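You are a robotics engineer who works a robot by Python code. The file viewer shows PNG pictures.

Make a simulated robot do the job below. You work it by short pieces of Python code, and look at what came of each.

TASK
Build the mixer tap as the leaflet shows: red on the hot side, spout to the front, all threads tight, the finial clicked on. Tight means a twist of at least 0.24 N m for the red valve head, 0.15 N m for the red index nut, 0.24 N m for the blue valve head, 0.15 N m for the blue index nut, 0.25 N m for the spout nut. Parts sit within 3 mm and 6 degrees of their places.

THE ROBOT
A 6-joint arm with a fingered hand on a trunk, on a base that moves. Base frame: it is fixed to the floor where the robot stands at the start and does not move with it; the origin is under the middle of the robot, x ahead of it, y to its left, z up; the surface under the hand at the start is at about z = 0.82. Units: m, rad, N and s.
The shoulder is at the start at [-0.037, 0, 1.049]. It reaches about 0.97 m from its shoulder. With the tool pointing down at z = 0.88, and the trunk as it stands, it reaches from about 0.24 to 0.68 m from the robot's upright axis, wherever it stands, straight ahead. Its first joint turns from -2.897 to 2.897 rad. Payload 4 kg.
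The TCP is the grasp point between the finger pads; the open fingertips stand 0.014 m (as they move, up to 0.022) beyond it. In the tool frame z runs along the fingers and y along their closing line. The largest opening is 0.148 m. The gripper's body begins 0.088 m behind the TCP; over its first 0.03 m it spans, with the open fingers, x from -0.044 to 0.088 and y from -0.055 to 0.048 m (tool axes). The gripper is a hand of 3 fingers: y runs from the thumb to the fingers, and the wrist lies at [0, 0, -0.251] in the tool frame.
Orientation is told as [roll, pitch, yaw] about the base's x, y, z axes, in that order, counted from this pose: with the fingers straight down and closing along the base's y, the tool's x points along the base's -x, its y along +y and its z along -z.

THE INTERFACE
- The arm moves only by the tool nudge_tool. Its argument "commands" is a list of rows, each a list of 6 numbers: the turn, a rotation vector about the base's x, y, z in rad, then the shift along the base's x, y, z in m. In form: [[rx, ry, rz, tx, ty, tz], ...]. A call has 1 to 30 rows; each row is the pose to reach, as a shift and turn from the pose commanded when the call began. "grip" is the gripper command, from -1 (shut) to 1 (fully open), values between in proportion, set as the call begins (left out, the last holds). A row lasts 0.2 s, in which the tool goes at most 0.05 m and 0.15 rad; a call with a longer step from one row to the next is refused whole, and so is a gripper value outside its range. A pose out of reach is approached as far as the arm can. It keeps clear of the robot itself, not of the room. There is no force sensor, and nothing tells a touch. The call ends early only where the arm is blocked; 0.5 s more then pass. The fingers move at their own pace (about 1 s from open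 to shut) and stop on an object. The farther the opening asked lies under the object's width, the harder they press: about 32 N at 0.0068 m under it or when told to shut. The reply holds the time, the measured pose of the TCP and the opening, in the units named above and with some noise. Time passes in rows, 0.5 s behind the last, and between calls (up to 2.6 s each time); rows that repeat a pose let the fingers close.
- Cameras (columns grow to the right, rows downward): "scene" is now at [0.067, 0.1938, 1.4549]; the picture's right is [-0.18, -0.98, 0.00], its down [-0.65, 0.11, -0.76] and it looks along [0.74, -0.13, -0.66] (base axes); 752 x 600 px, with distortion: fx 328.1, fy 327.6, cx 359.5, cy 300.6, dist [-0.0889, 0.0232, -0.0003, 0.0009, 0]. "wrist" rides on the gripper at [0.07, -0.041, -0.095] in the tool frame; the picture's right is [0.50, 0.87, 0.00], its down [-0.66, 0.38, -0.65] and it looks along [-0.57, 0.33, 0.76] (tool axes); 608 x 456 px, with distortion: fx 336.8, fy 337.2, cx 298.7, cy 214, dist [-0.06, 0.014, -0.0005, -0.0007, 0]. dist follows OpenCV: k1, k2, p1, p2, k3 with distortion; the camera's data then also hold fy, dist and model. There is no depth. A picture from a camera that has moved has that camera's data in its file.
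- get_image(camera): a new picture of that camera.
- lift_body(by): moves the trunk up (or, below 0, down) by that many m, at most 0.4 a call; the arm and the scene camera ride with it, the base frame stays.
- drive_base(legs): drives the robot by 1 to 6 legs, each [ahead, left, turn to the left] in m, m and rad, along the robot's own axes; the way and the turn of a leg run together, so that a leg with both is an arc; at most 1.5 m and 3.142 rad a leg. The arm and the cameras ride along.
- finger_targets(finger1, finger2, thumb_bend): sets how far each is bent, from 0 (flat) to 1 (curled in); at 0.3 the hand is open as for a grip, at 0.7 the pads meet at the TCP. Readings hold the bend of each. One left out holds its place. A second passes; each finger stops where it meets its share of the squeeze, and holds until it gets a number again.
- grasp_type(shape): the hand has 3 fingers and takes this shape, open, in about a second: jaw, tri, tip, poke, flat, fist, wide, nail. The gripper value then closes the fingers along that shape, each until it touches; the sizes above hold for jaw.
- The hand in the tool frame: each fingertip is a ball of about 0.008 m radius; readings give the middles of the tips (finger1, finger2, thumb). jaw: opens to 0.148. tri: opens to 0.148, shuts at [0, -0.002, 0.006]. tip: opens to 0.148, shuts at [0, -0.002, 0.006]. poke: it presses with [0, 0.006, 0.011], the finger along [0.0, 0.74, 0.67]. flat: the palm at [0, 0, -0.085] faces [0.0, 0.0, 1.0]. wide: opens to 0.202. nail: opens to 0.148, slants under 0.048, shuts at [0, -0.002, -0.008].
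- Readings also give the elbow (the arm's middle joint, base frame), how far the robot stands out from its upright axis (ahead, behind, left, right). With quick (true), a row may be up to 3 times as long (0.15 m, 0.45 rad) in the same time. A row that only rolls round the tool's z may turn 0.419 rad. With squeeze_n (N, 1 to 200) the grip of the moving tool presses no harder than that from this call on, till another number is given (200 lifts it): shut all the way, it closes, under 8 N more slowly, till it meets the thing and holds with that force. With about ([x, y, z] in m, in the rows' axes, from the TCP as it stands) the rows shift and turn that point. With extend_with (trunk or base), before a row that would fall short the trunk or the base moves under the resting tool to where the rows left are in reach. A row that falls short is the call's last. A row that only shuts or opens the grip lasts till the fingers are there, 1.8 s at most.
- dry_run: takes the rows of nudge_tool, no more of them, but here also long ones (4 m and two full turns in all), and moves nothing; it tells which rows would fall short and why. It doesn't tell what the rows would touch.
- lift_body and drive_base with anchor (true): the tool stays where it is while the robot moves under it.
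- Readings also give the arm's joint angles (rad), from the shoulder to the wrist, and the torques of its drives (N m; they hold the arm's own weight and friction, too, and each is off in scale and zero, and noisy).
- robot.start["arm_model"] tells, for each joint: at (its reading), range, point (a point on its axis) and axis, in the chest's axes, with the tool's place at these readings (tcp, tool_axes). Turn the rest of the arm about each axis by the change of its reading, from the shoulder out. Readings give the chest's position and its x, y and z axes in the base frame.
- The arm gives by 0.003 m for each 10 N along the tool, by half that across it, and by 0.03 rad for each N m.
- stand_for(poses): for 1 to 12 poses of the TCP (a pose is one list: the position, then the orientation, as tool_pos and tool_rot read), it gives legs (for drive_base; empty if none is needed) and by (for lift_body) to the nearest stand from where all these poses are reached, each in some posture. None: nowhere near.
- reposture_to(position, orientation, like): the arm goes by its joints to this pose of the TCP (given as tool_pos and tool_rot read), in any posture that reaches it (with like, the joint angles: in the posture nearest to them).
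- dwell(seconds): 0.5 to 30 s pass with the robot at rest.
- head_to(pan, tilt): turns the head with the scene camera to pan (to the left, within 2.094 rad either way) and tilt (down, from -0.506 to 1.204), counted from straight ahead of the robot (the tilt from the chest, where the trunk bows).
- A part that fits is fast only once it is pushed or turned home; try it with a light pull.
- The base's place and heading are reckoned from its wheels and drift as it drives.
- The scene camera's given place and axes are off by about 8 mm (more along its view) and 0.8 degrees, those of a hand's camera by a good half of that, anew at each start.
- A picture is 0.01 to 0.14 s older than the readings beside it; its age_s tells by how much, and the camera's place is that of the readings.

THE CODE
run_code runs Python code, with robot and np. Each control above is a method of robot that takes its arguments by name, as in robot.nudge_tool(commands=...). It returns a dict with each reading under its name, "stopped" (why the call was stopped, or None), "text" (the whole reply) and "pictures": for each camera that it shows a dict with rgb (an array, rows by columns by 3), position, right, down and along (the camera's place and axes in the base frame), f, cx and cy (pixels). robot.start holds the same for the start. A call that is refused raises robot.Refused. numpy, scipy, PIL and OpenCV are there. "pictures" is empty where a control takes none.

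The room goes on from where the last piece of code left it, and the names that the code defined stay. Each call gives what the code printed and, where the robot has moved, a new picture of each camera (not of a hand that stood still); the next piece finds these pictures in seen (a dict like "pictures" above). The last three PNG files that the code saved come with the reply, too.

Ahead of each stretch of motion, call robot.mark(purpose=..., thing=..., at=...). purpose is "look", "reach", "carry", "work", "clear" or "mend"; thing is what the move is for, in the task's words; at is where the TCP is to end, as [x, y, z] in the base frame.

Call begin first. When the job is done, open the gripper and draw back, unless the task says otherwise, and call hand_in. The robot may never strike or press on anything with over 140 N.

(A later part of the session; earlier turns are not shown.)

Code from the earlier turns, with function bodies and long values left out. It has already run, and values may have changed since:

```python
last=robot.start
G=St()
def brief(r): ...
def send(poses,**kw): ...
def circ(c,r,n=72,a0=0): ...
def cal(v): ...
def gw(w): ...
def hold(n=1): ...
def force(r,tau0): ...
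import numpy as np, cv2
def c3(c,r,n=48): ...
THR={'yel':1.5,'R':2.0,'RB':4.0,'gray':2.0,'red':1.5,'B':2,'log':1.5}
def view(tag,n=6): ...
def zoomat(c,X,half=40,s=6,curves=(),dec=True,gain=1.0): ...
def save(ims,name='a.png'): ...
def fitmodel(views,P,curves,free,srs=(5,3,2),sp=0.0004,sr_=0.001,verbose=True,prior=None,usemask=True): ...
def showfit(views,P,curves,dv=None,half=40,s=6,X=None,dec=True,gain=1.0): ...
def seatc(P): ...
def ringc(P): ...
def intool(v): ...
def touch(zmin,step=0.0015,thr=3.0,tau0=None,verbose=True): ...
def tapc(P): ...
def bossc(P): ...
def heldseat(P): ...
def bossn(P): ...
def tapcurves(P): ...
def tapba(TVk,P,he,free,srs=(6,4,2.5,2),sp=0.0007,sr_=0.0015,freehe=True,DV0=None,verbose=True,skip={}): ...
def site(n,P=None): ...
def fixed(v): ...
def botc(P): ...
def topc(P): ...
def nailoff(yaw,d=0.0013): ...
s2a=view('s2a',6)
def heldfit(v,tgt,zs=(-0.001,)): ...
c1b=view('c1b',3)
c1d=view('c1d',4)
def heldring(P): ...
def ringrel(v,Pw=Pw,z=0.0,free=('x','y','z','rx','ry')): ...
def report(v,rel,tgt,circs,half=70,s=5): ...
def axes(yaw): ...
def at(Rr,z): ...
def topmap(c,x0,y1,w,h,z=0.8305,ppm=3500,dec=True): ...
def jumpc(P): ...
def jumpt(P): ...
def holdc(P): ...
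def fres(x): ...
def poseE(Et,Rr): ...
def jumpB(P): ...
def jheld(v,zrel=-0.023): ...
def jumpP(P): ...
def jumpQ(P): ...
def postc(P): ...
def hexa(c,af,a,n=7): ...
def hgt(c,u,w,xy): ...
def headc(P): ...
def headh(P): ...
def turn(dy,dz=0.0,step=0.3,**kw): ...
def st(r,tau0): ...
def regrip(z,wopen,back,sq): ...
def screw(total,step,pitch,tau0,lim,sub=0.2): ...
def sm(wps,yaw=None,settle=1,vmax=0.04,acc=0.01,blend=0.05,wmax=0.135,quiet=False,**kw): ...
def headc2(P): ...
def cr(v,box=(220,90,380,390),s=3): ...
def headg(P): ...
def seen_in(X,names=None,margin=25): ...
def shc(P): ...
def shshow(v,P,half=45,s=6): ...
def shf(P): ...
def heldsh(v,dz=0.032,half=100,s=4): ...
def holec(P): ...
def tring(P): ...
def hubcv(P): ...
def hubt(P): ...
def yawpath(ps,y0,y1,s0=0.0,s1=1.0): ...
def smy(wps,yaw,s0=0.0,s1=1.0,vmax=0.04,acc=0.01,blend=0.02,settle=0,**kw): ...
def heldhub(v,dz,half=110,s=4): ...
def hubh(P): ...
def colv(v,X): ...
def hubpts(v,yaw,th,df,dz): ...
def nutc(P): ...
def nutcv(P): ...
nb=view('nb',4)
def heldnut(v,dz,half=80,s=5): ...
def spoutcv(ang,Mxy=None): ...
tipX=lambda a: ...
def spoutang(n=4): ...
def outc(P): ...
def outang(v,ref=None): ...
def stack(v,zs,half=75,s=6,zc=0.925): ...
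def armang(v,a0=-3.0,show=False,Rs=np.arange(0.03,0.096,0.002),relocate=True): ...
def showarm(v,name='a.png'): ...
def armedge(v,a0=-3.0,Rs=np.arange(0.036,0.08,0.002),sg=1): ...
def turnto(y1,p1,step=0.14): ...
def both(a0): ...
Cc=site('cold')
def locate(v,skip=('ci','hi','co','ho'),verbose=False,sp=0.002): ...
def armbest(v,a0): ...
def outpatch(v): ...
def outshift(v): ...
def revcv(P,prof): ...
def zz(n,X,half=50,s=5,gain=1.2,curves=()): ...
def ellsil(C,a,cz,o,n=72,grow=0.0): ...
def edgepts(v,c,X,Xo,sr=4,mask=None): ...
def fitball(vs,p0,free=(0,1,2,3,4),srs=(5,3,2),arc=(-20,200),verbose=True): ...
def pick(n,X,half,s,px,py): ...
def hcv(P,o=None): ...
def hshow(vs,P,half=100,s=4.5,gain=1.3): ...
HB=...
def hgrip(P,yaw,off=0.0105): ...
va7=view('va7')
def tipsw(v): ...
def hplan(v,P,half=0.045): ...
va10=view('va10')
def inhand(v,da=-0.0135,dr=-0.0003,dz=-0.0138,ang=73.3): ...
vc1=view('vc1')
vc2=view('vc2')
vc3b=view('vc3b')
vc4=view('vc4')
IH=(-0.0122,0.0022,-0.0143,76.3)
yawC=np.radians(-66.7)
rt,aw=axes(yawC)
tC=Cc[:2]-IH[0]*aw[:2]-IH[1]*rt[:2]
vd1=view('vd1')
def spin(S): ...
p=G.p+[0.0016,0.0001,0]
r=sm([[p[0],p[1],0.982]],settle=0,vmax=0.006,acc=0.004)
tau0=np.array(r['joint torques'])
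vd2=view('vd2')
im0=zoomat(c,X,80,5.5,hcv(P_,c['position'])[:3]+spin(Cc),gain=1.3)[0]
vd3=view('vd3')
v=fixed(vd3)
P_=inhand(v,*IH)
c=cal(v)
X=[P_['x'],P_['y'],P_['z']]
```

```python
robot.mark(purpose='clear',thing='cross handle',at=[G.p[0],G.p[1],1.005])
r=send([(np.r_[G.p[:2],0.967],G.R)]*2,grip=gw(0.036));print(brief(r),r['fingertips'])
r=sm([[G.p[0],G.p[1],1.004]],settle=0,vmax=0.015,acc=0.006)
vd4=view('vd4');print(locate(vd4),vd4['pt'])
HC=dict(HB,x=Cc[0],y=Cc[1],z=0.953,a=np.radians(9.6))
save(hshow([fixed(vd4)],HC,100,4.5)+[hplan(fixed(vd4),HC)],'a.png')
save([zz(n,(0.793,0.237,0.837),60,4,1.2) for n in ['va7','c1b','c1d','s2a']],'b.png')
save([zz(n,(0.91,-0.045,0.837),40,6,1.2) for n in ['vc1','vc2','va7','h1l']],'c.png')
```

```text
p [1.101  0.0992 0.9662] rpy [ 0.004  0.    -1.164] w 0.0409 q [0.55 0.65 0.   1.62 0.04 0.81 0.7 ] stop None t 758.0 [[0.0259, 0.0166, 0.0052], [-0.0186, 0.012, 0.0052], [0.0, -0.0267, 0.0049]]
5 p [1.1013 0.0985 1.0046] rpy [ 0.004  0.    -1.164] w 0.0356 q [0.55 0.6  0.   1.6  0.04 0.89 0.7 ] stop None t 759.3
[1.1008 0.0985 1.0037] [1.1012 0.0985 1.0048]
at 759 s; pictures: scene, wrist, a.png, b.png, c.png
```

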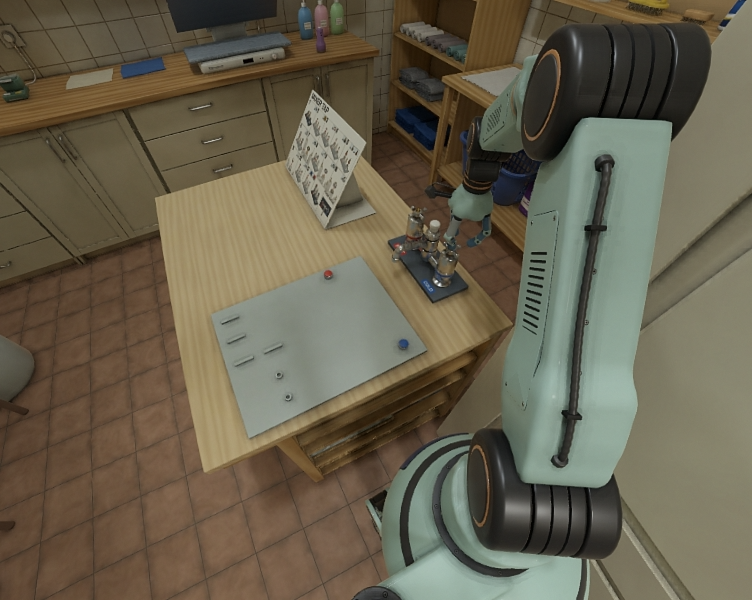

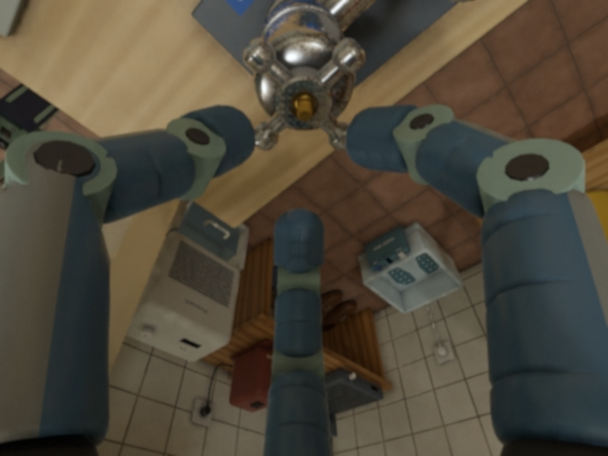

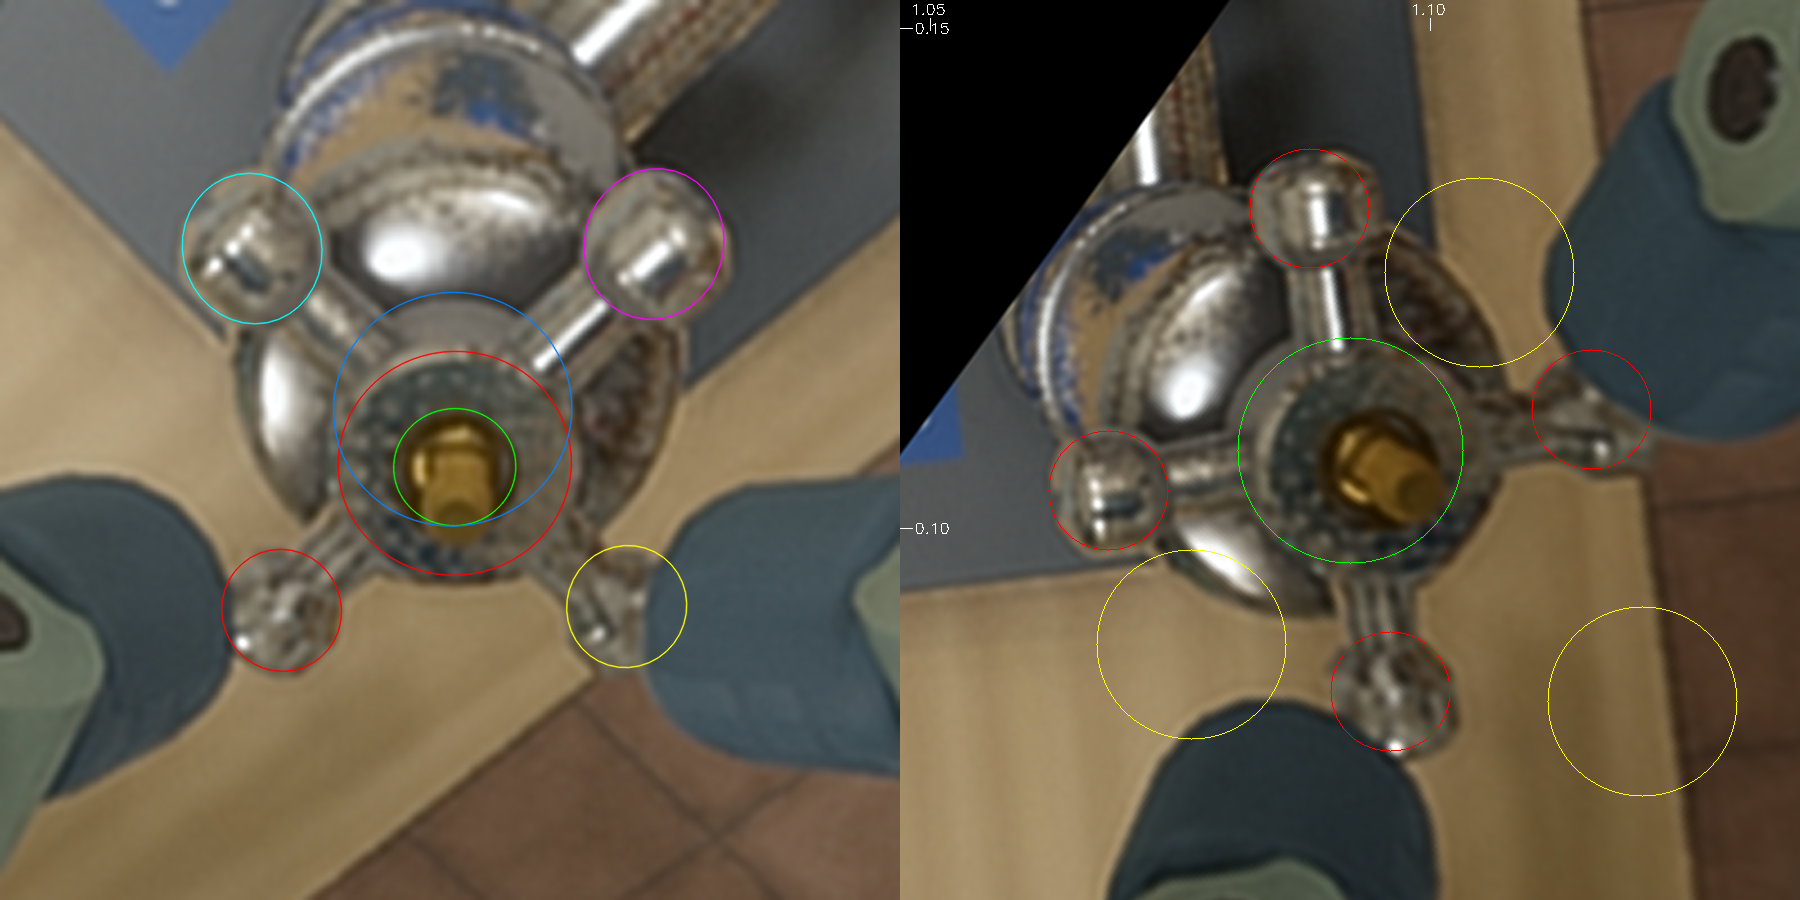

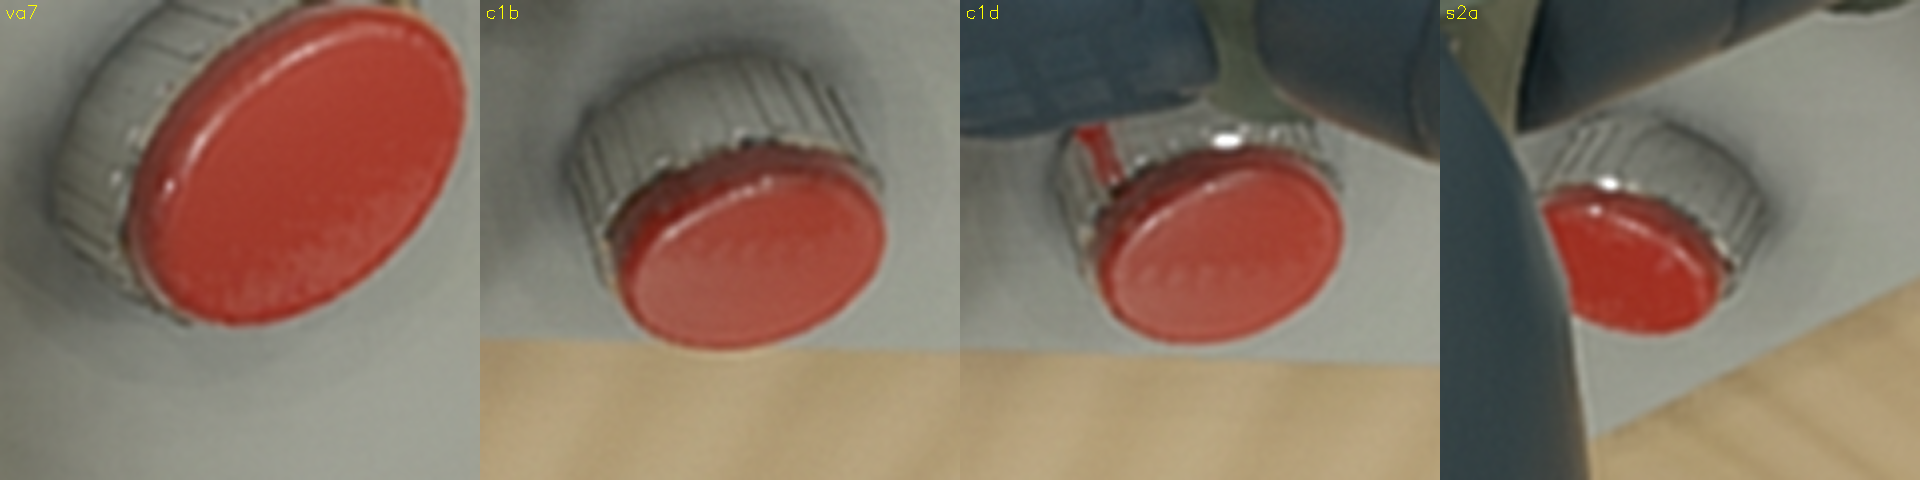

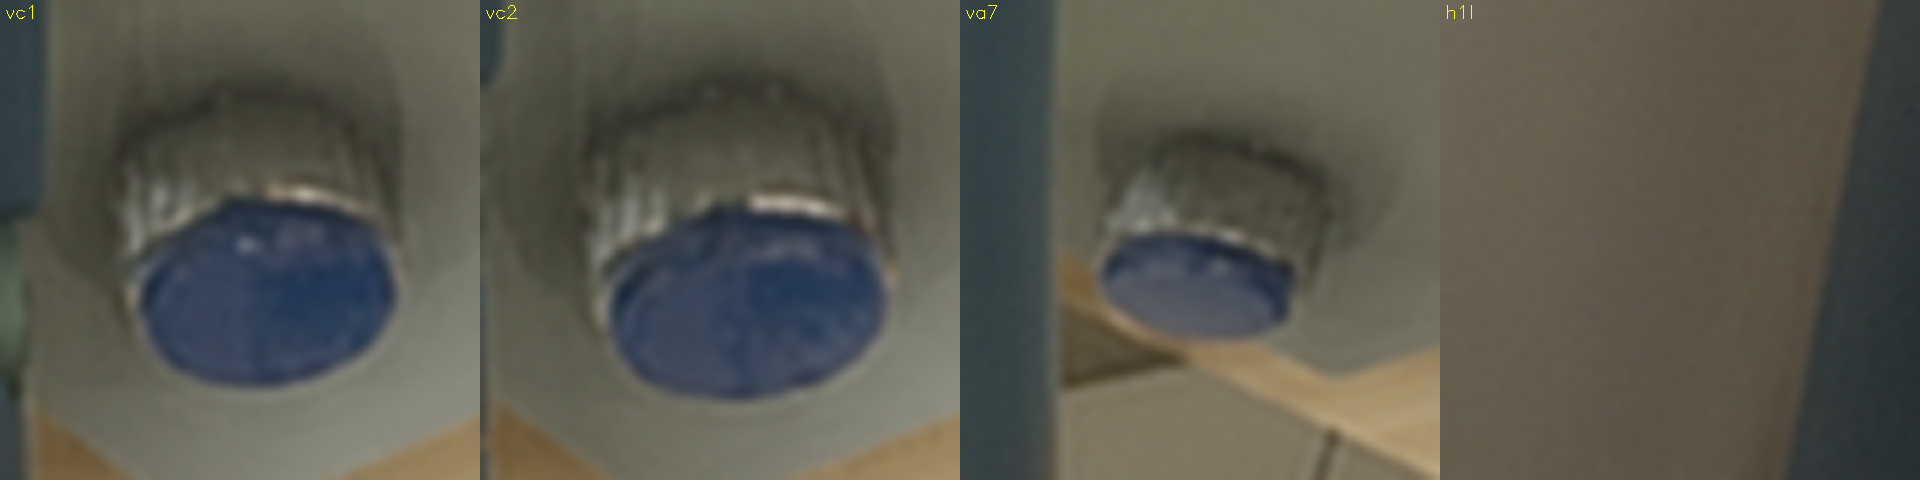

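```python
THR['blu']=2.0
def addblu(v):
    im=np.asarray(v['f32'],np.float32);v['F_blu']=100*(im[...,2]-im[...,1])/(im[...,2]+im[...,1]+10)
def ixc(kind,foot=True):
    def f(P):
        x,y,z=P['x'],P['y'],P['z'];d={'far':(c3([x,y,z+P['H']],P['rc'],72),kind,-1,[(10,170)]),'near':(c3([x,y,z+P['h']],P['rn'],72),kind,-1,[(200,340)])}
        if foot: d['foot']=(c3([x,y,z],P['r'],72),'gray',1,[(200,340)])
        return d
    return f
IR=dict(x=0.7935,y=0.238,z=0.8305,H=0.016,h=0.0125,rc=0.0113,rn=0.0116,r=0.0125)
vs=[va7,c1b,c1d,s2a,va10,nb]
IR,dv=fitmodel(vs,IR,ixc('red',False),['x','y','H','h','rc','rn'],srs=(10,6,3,2),sp=0.0008,sr_=0.002)
save(showfit(vs[:4],IR,ixc('red'),dv,60,4),'a.png')
for v in (vc1,vc2,vc4,va7): addblu(v)
IB=dict(IR,x=0.911,y=-0.045)
IB,dv=fitmodel([vc1,vc2,vc4,va7],IB,ixc('blu',False),['x','y'],srs=(10,6,3,2),sp=0.0008,sr_=0.002)
save(showfit([vc1,vc2,vc4,va7],IB,ixc('blu'),dv,40,6),'b.png')
```

```text
va7 [ 1.2 -0.3 -0.5 -1.1 -0.1 -0.7] {'far': (34, 0.27), 'near': (15, 0.11)}
   c1b [-0.   0.7 -0.1 -0.8 -0.9 -0.2] {'far': (34, 0.25), 'near': (24, 0.46)}
   c1d [-0.7  0.   0.  -0.3 -0.9  0. ] {'far': (34, 0.18), 'near': (29, 0.67)}
   s2a [-0.3 -0.   0.3  0.4 -0.1  0. ] {'far': (23, 0.12), 'near': (23, 0.29)}
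   va10 [ 0.4 -0.1 -0.  -0.1 -0.1 -0.2] {'far': (18, 0.2), 'near': (16, 0.27)}
   nb [-0.5 -0.3  0.4  1.5 -0.2  0.7] {'far': (29, 0.35), 'near': (33, 0.21)}
x=795.32(0.37) y=232.57(0.48) H=14.13(0.52) h=11.47(0.52) rc=11.30(0.08) rn=11.57(0.11)
   vc1 [ 0.2 -0.3  0.3 -0.  -0.2 -0.1] {'far': (16, 0.06), 'near': (9, 0.2)}
   vc2 [ 0.  -0.2  0.2 -0.  -0.  -0.1] {'far': (22, 0.07), 'near': (11, 0.51)}
   vc4 [-0.1  0.3  0.   0.2  0.2  0.2] {'far': (19, 0.26), 'near': (11, 0.47)}
   va7 [-0.1  0.1  0.8 -0.9 -0.9 -0. ] {'far': (35, 0.2), 'near': (32, 0.19)}
x=910.33(0.64) y=-44.67(0.47)
at 759 s; pictures: a.png, b.png
```

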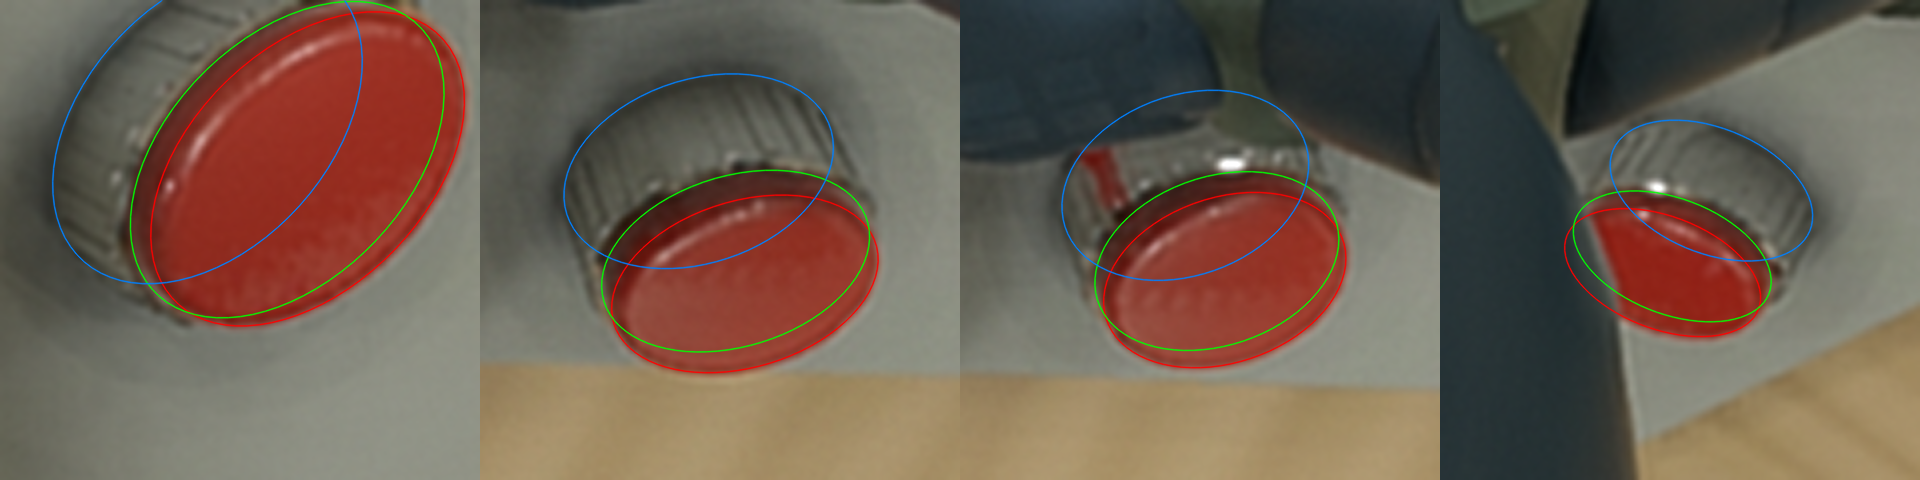

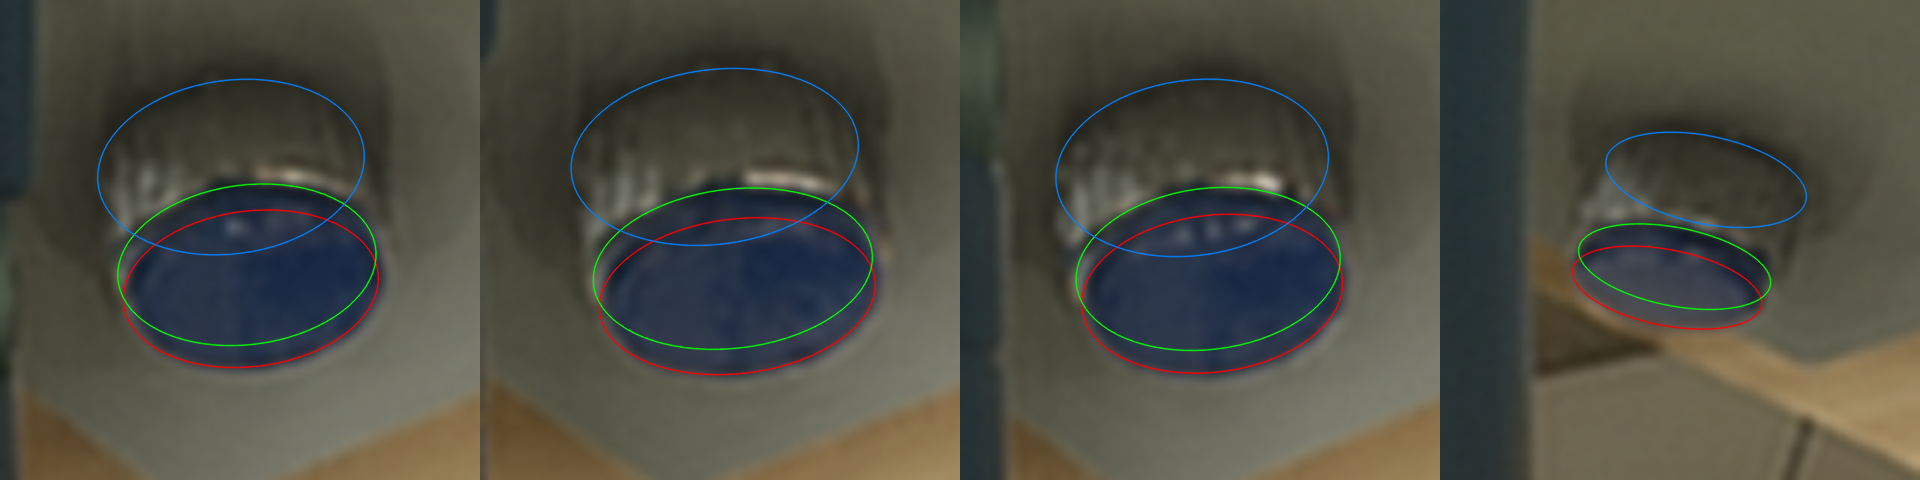

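```python
robot.mark(purpose='reach',thing='blue index nut',at=[0.9103,-0.0447,0.8443])
r=smy([[1.07,0.06,1.006],[0.93,-0.035,0.92],[0.9098,-0.0442,0.865]],0.6,0.05,0.95,blend=0.04,settle=1)
ve1=view('ve1');addblu(ve1);print(ve1['pt'],r['fingertips'])
IB1,_=fitmodel([ve1],IB,ixc('blu',False),['x','y'],srs=(8,5,3,2))
save(showfit([ve1],IB1,ixc('blu'),None,80,5,gain=1.3),'a.png')
```

```text
17 0.0208 p [ 0.9104 -0.0466  0.8645] rpy [-0.002 -0.003  0.601] w 0.0355 q [ 0.22  0.57  0.    2.31  0.06  0.19 -0.77] stop None t 763.0
[ 0.9108 -0.0457  0.8648] [[0.0233, 0.0144, 0.0058], [-0.0225, 0.0124, 0.0059], [0.0006, -0.0268, 0.0064]]
   ve1  {'far': (28, 0.35), 'near': (23, 0.45)}
x=910.30(0.08) y=-44.99(0.06)
at 763 s; pictures: scene, wrist, a.png
```

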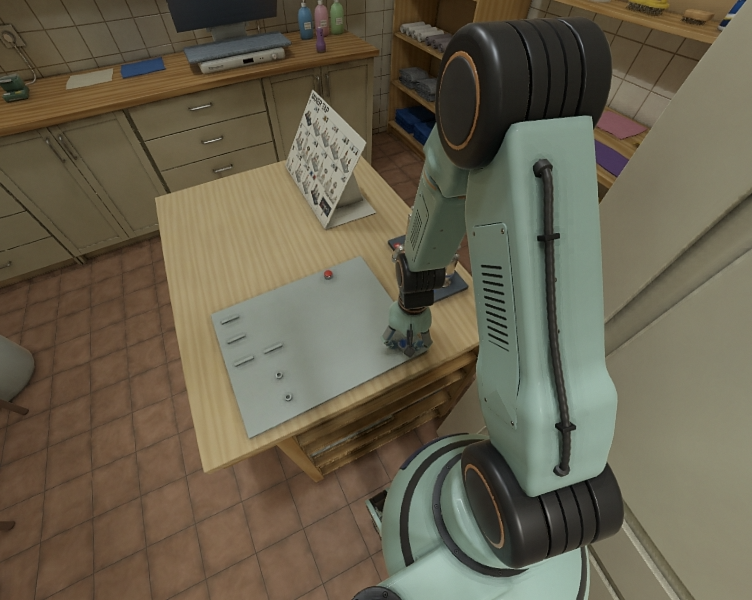

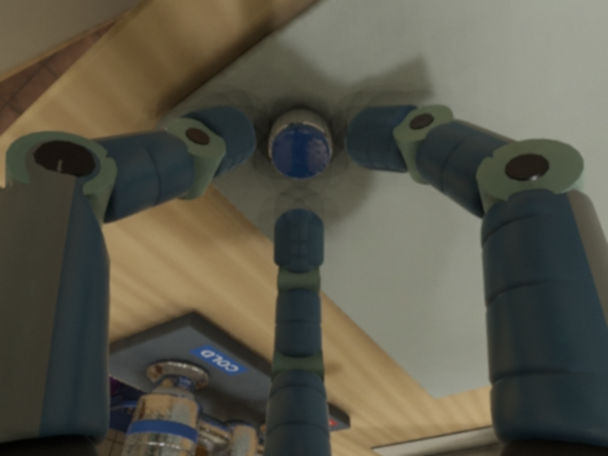

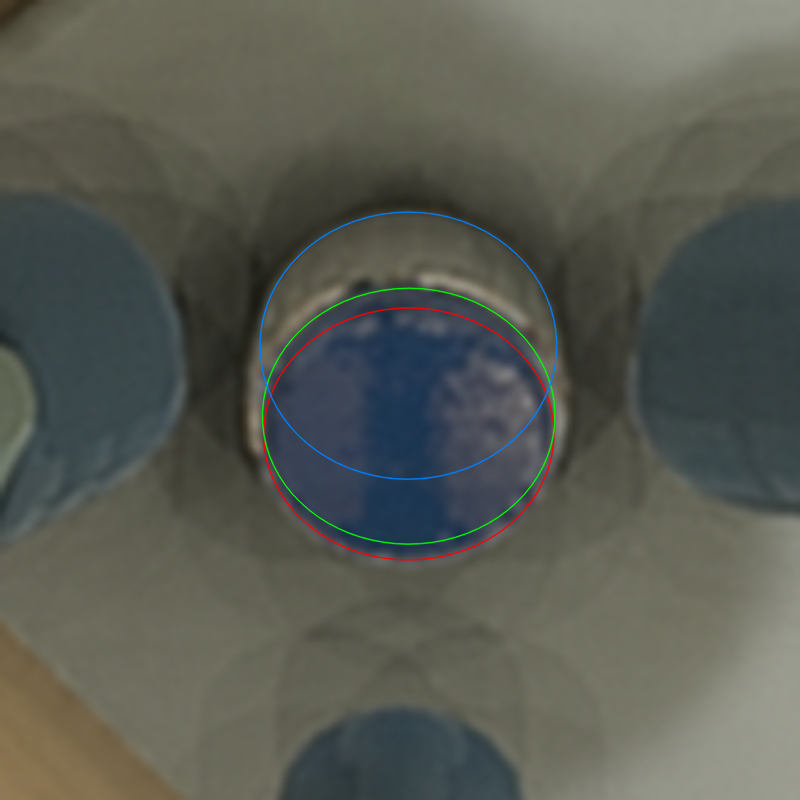

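```python
p=G.p+[-0.0005,0.0008,0]
r=sm([[p[0],p[1],0.8441]],settle=0,vmax=0.008,acc=0.004)
ve2=view('ve2');addblu(ve2);print(ve2['pt'])
IB2,_=fitmodel([ve2],IB1,ixc('blu',False),['x','y'],srs=(5,3,2))
r=send(hold(3),grip=-1,squeeze_n=6);print(brief(r),r['fingertips'])
r=send(hold(1),grip=-1,squeeze_n=16);print(brief(r),r['fingertips'])
ve3=view('ve3');addblu(ve3);print(ve3['pt'])
IB3,_=fitmodel([ve3],IB2,ixc('blu',False),['x','y'],srs=(5,3,2))
robot.mark(purpose='carry',thing='blue index nut',at=[Cc[0],Cc[1],0.986])
r=sm([[G.p[0],G.p[1],0.858]],settle=0,vmax=0.006,acc=0.003);print(r['fingertips'])
ve4=view('ve4');addblu(ve4);d=ve4['pt']-ve3['pt']
IB4,_=fitmodel([ve4],dict(IB3,x=IB3['x']+d[0],y=IB3['y']+d[1],z=IB3['z']+d[2]),ixc('blu',False),['x','y'],srs=(5,3,2));print(ve4['pt'])
save(showfit([ve3],IB3,ixc('blu'),None,80,5,gain=1.3)+showfit([ve4],IB4,ixc('blu'),None,80,5,gain=1.3),'a.png')
```

```text
5 p [ 0.9106 -0.0452  0.8442] rpy [ 0.    -0.003  0.601] w 0.0357 q [ 0.22  0.63  0.    2.29  0.09  0.15 -0.78] stop None t 764.3
[ 0.9105 -0.0442  0.8447]
   ve2  {'far': (9, 0.7), 'near': (22, 0.58)}
x=910.68(0.10) y=-45.00(0.08)
p [ 0.9105 -0.0455  0.844 ] rpy [-0.002 -0.003  0.601] w 0.0196 q [ 0.22  0.64  0.    2.29  0.08  0.15 -0.78] stop None t 765.4 [[0.0163, 0.0093, 0.0057], [-0.015, 0.0089, 0.0053], [0.0007, -0.0167, 0.0055]]
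p [ 0.9103 -0.0438  0.8441] rpy [-0.002 -0.003  0.601] w 0.0206 q [ 0.22  0.64  0.    2.29  0.09  0.14 -0.78] stop None t 766.0 [[0.0145, 0.0094, 0.0052], [-0.0149, 0.0084, 0.0047], [0.0, -0.0152, 0.0047]]
[ 0.9103 -0.0438  0.844 ]
   ve3  {'far': (9, 0.17), 'near': (6, 0.29)}
x=908.14(0.11) y=-42.57(0.09)
5 p [ 0.9097 -0.0446  0.8569] rpy [ 0.    -0.003  0.601] w 0.0195 q [ 0.22  0.59  0.    2.3   0.07  0.18 -0.77] stop None t 767.3
[[0.0166, 0.0088, 0.0051], [-0.0135, 0.0076, 0.0049], [0.0006, -0.0162, 0.0057]]
   ve4  {'far': (10, 0.15), 'near': (7, 0.43)}
x=907.48(0.11) y=-44.76(0.08)
[ 0.9097 -0.0451  0.8579]
at 767 s; pictures: scene, wrist, a.png
```

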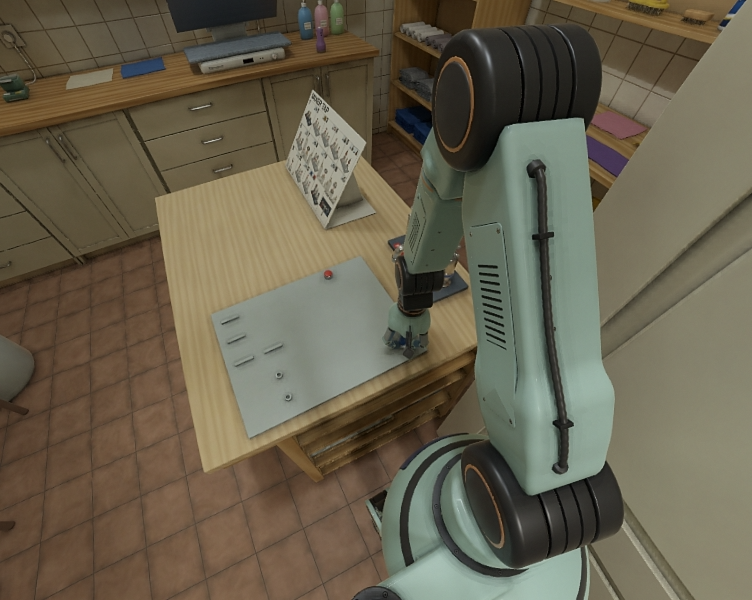

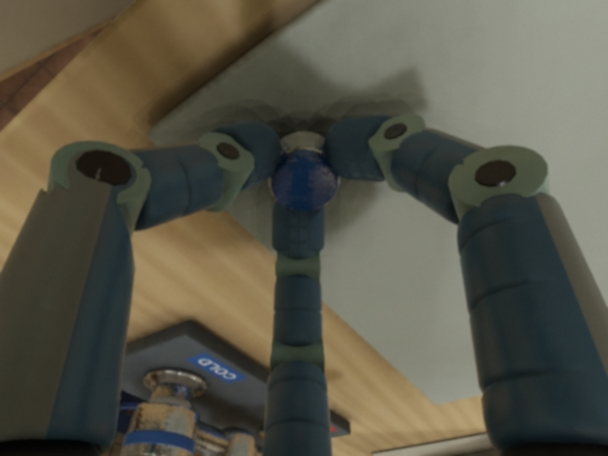

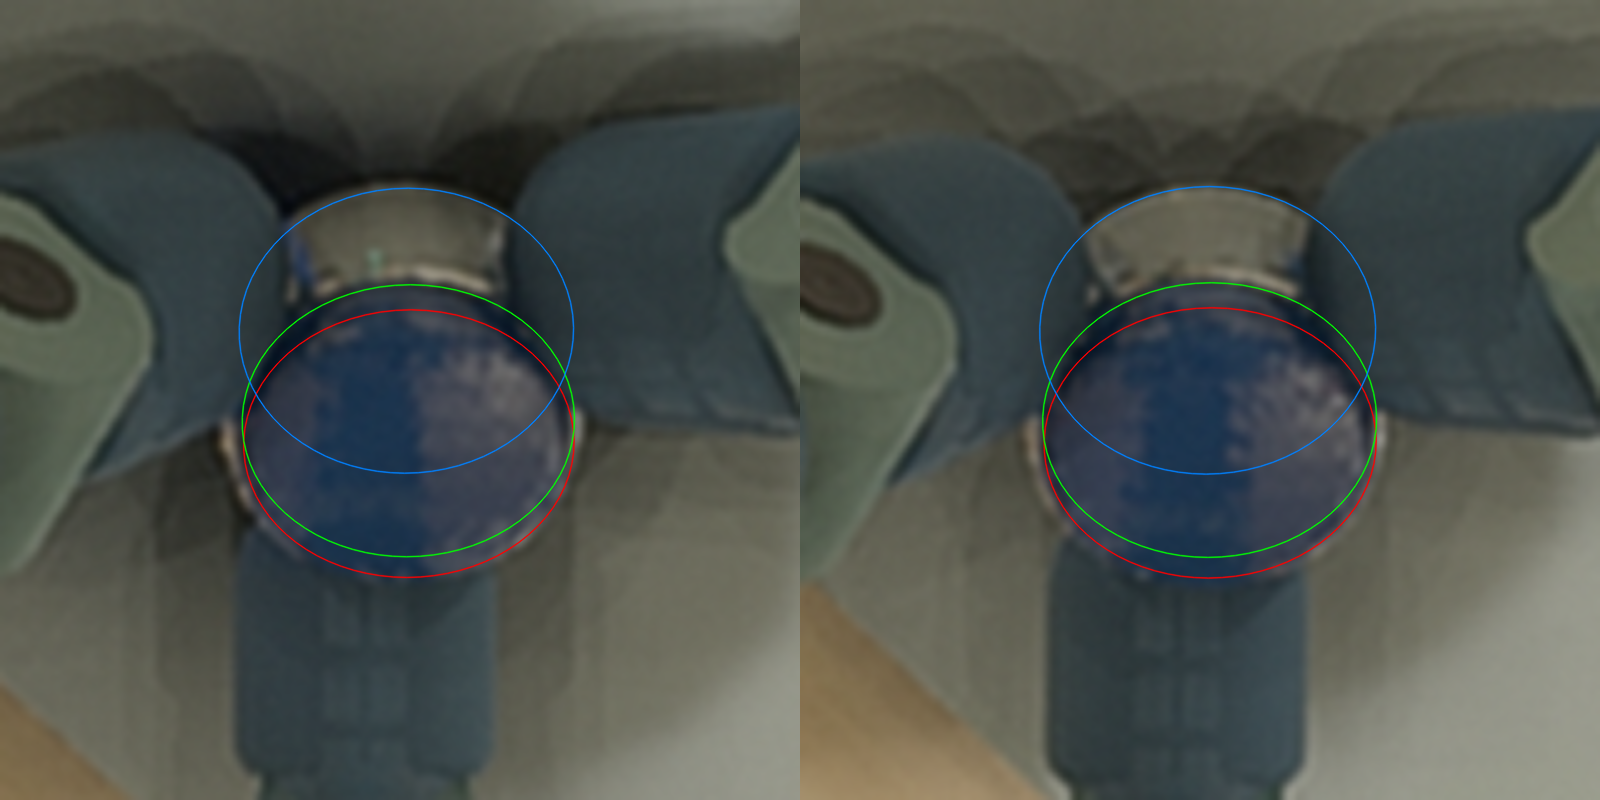

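```python
def nutoff(v,P):
    rt,aw=axes(G.yaw);d=np.array([P['x'],P['y'],0])-v['pt'];return d@aw,d@rt
NO=nutoff(ve4,IB4);print(NO)
def noff(yaw,NO): rt,aw=axes(yaw);return NO[0]*aw+NO[1]*rt
t=Cc-noff(2.42,NO)
r=smy([[0.912,-0.043,0.895],[1.0,0.035,0.995],[1.075,0.095,1.006],[t[0]-0.0012,t[1]+0.0004,0.999]],2.42,0.05,0.92,vmax=0.03,acc=0.007,blend=0.03,settle=1);print(r['fingertips'])
vf1=view('vf1');addblu(vf1);print(locate(vf1,verbose=True),vf1['pt'])
def nutin(v,kind,NO,dz=-0.0135):
    X=v['pt']+noff(G.yaw,NO);P0=dict(IR,x=X[0],y=X[1],z=X[2]+dz)
    P1,_=fitmodel([v],P0,ixc(kind,False),['x','y'],srs=(4,3,2),verbose=False);return P1
v=fixed(vf1);P_=nutin(v,'blu',NO);print(P_['x'],P_['y'],P_['z'],Cc,nutoff(v,P_))
c=cal(v);X=[P_['x'],P_['y'],P_['z']];HC['a']=np.radians(8)
cvn=[np.vstack([C[0][0],C[0][0][:1]]) for C in ixc('blu')(P_).values()]
save([zoomat(c,X,90,5,cvn+hcv(HC,c['position']),gain=1.3)[0],zoomat(c,X,90,5,[],gain=1.3)[0]],'a.png')
```

```text
(np.float64(-0.0006852892807342248), np.float64(0.0021856130387257807))
19 0.0194 p [1.091  0.1113 0.9997] rpy [ 0.003 -0.001  2.414] w 0.0196 q [ 0.53  0.62  0.    1.57  0.04  0.89 -2.85] stop None t 771.5
[[0.0166, 0.0088, 0.0051], [-0.0135, 0.0076, 0.0049], [0.0006, -0.0162, 0.0057]]
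vf1 [-1.9  0.2 -0.8 -0.4  0.2 -0.4] {'lc': (7, 0.93), 'pl': (26, 0.08)}

[1.0899 0.1112 0.9985] [1.0918 0.1111 0.9993]
1.090096107421393 0.10898539336200329 0.9850227755266918 [1.0919 0.1079 0.9048] (np.float64(-0.0006309370168193382), np.float64(0.0021549763352421147))
at 772 s; pictures: scene, wrist, a.png
```

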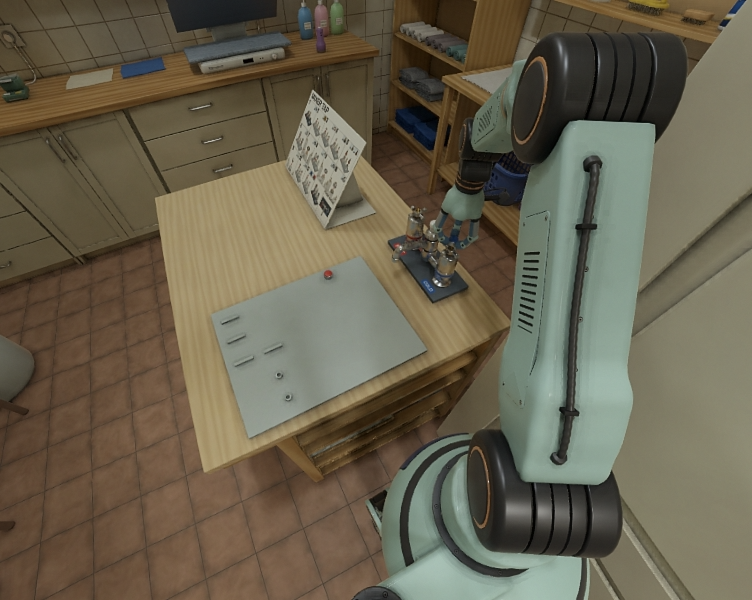

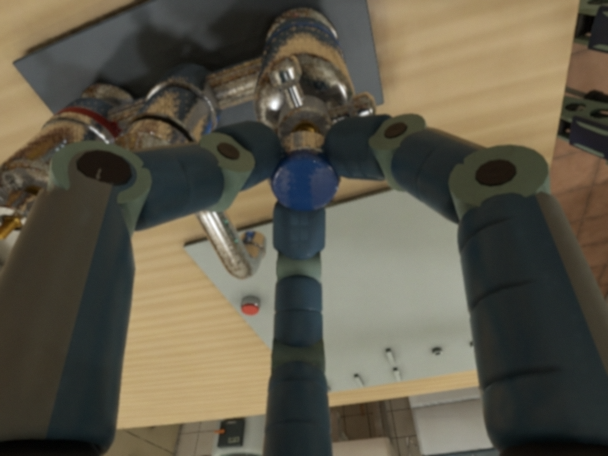

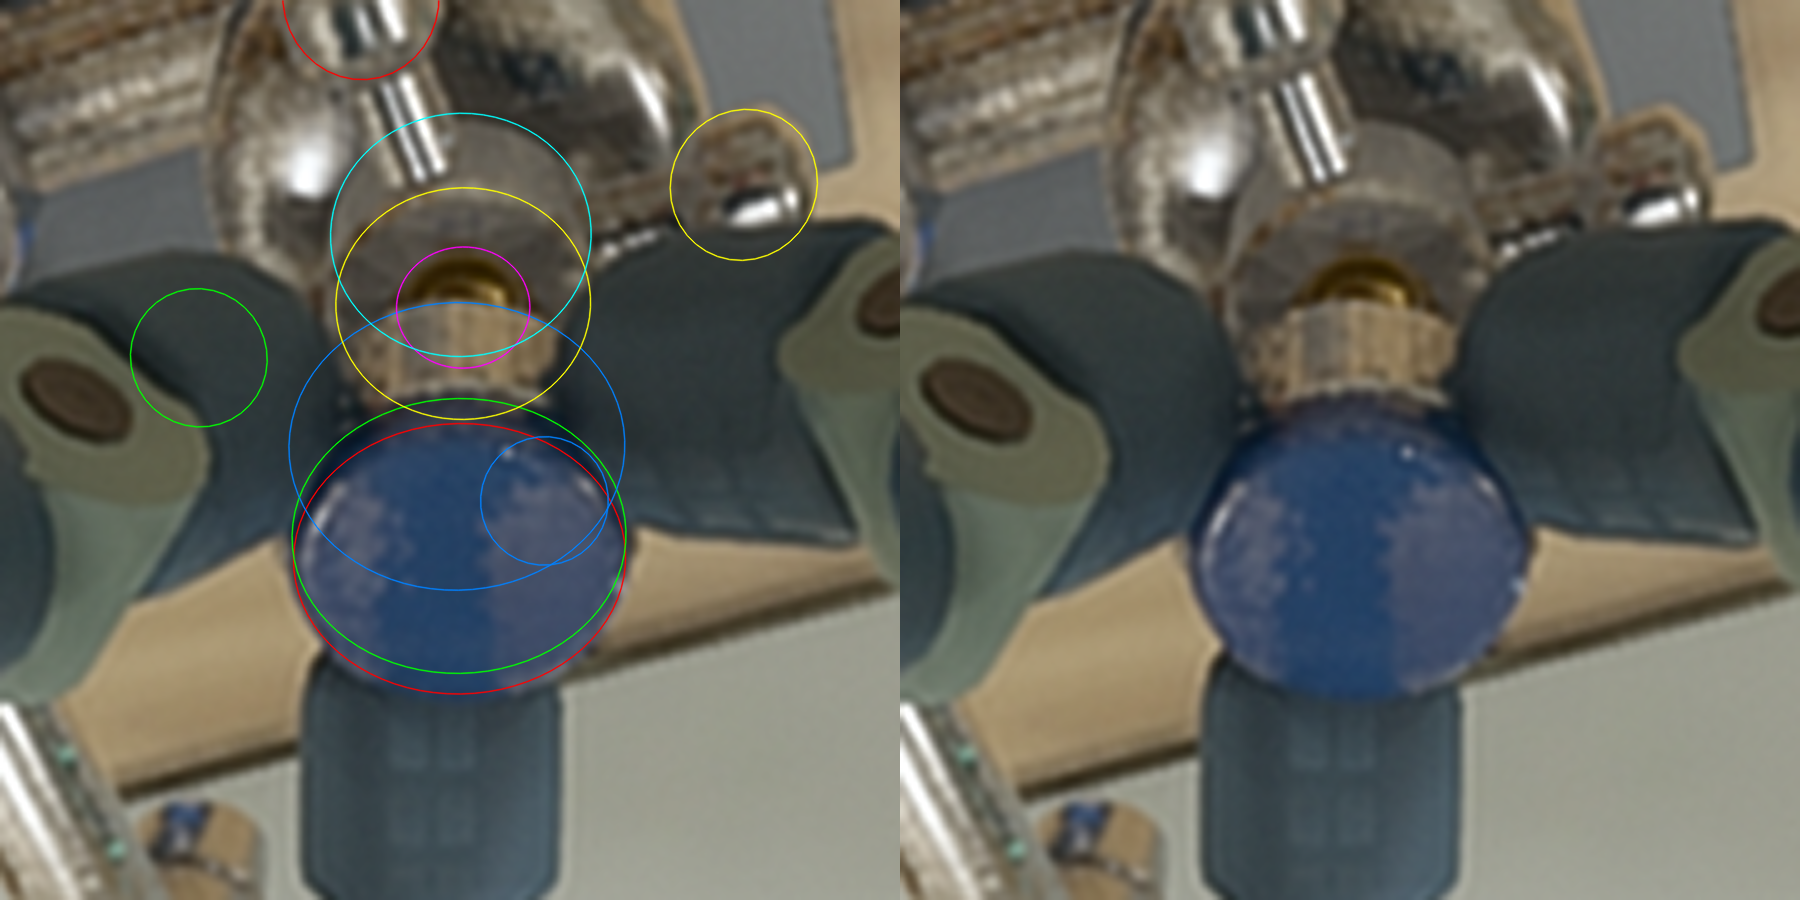

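```python
p=G.p+[0.0017,-0.0012,0]
r=sm([[p[0],p[1],0.993]],settle=0,vmax=0.004,acc=0.004);tau0=np.array(r['joint torques'])
vf2=view('vf2');addblu(vf2);print(locate(vf2,verbose=True),vf2['pt'])
v=fixed(vf2);P_=nutin(v,'blu',NO);print(P_['x'],P_['y'],P_['z'],Cc,nutoff(v,P_))
c=cal(v);X=[P_['x'],P_['y'],P_['z']]
cvn=[np.vstack([C[0][0],C[0][0][:1]]) for C in ixc('blu')(P_).values()]
save([zoomat(c,X,90,5,cvn+hcv(HC,c['position']),gain=1.3)[0],zoomat(c,X,90,5,[],gain=1.3)[0]],'a.png')
```

```text
3 p [1.0914 0.1096 0.9937] rpy [ 0.002 -0.001  2.425] w 0.0199 q [ 0.53  0.63  0.    1.58  0.04  0.88 -2.86] stop None t 772.4
vf2 [-1.1  0.7 -0.7 -0.   0.1 -0.2] {'pl': (30, 0.03)}

[1.0914 0.11   0.9928] [1.0924 0.1094 0.9935]
1.0913058874811261 0.1077944091468538 0.9793096983302308 [1.0919 0.1079 0.9048] (np.float64(-0.0003903535094643366), np.float64(0.002209443158630216))
at 772 s; pictures: scene, wrist, a.png
```

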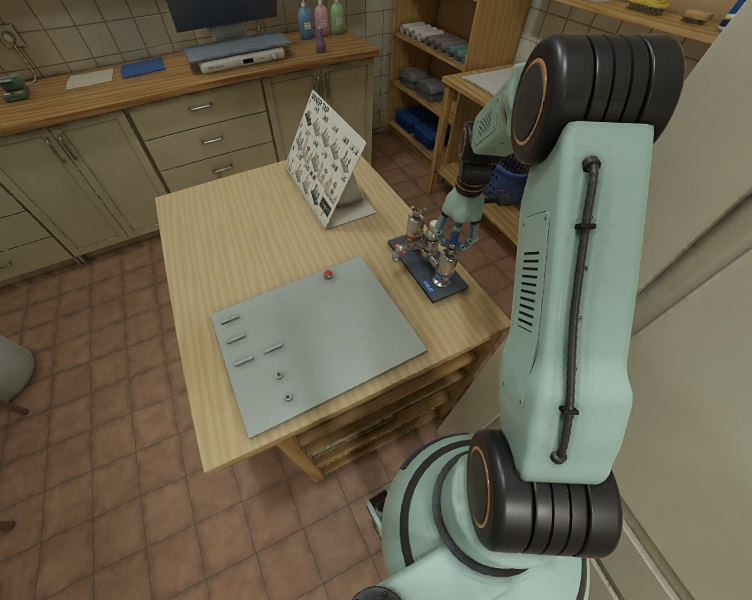

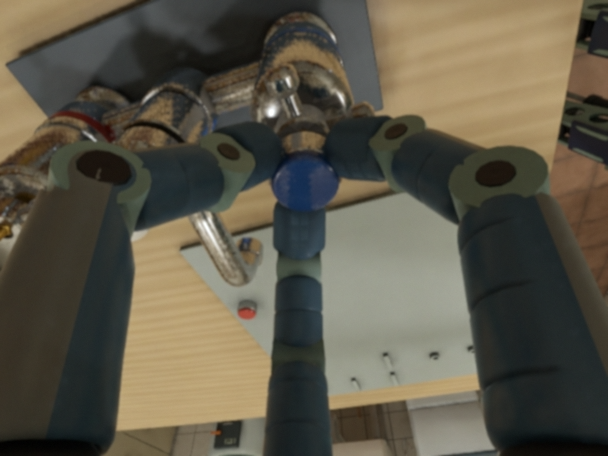

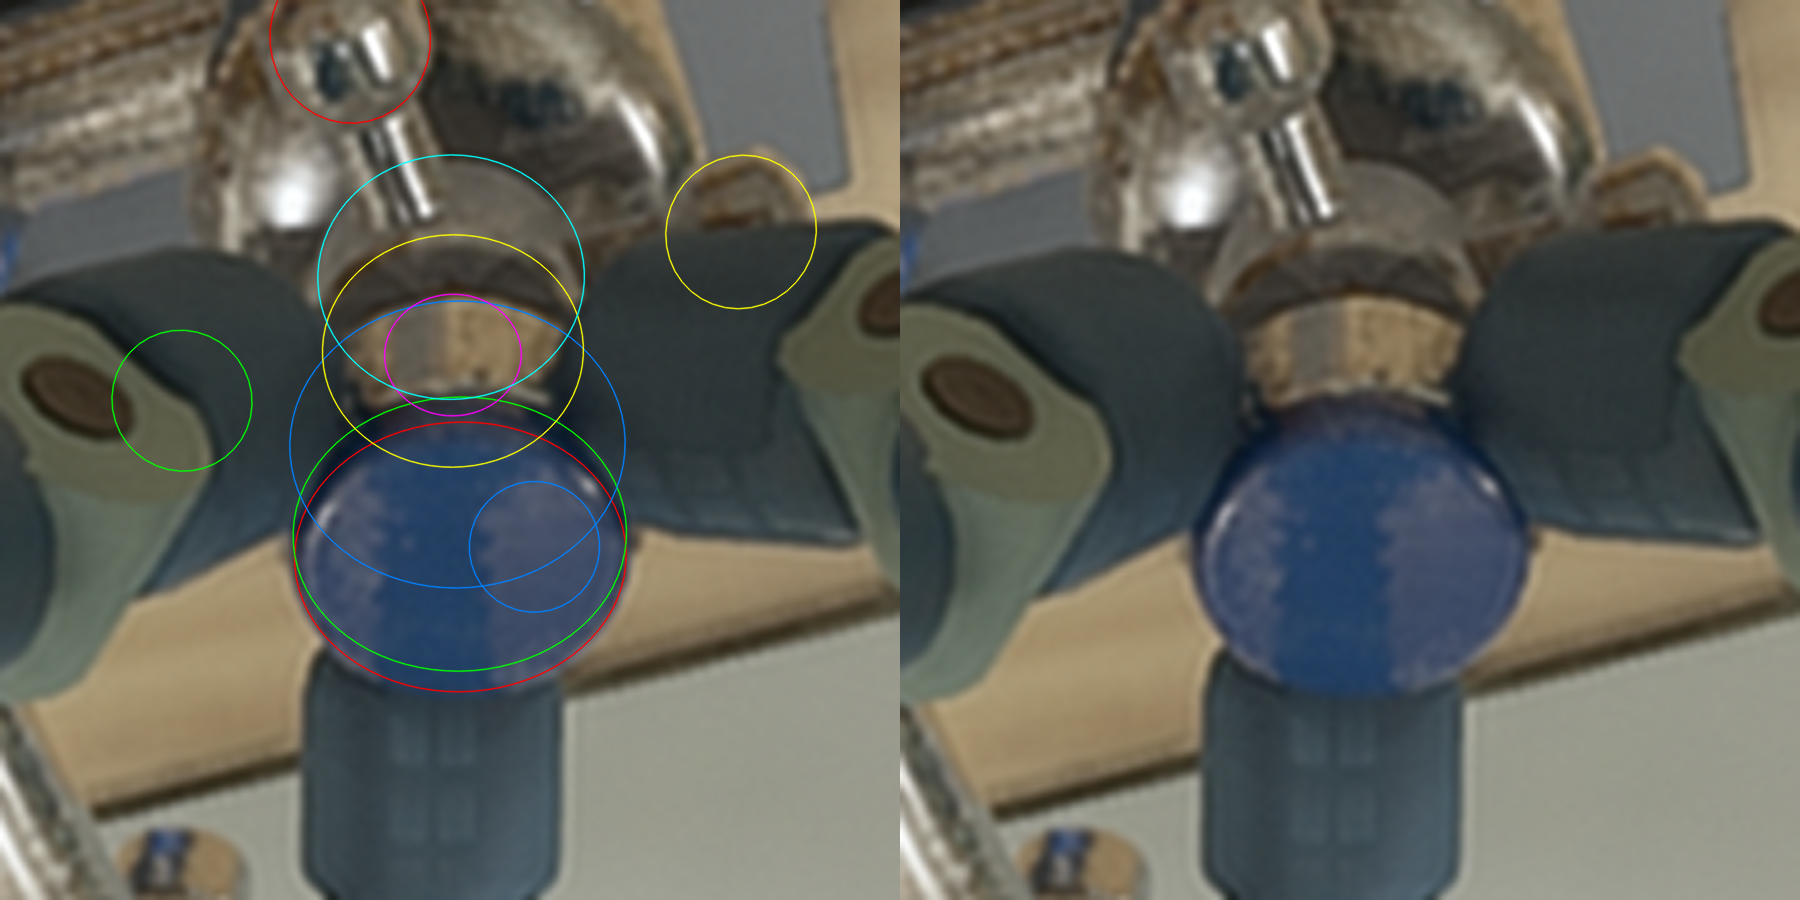

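```python
r=send([(G.p+[0.0004,0,-0.0015],G.R)]);print(np.round(force(r,tau0),1))
hit,F=touch(0.981,step=0.0015,thr=2.8,tau0=tau0);print(last['fingertips'])
vf3=view('vf3');addblu(vf3);print(locate(vf3,verbose=True),vf3['pt'])
v=fixed(vf3);P_=nutin(v,'blu',NO);print(P_['x'],P_['y'],P_['z'],Cc,nutoff(v,P_))
c=cal(v);X=[P_['x'],P_['y'],P_['z']]
cvn=[np.vstack([C[0][0],C[0][0][:1]]) for C in ixc('blu')(P_).values()]
save([zoomat(c,X,90,5,cvn+hcv(HC,c['position']),gain=1.3)[0],zoomat(c,X,90,5,[],gain=1.3)[0]],'a.png')
```

```text
[-0.3  0.4 -1.2]
 z 0.99 [1.0923, 0.1091, 0.99] [-0.2  0.1  0.2] 0.0199
 z 0.9885 [1.0945, 0.1093, 0.9885] [-0.   0.3 -0.9] 0.0199
 z 0.987 [1.0934, 0.1081, 0.9877] [ 0.2 -1.  -1.6] 0.0202
 z 0.9855 [1.093, 0.1091, 0.9846] [-0.1 -1.9 -0.3] 0.0202
 z 0.984 [1.0926, 0.1092, 0.9828] [-0.3 -1.2  0.3] 0.0199
 z 0.9825 [1.0926, 0.109, 0.9827] [ 1.  -3.1 -2.9] 0.0201
[[0.0145, 0.0091, 0.0054], [-0.0135, 0.0076, 0.0049], [-0.0005, -0.0164, 0.004]]
vf3 [-1.1  0.6  0.2  0.2  0.   0. ] {'lc': (7, 0.39), 'pl': (31, 0.06)}

[1.0921 0.11   0.9839] [1.0932 0.1094 0.9837]
1.0915909001550137 0.10823694855938956 0.9703791279309639 [1.0919 0.1079 0.9048] (np.float64(0.00011461251122105455), np.float64(0.0017897547792467302))
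at 776 s; pictures: scene, wrist, a.png
```

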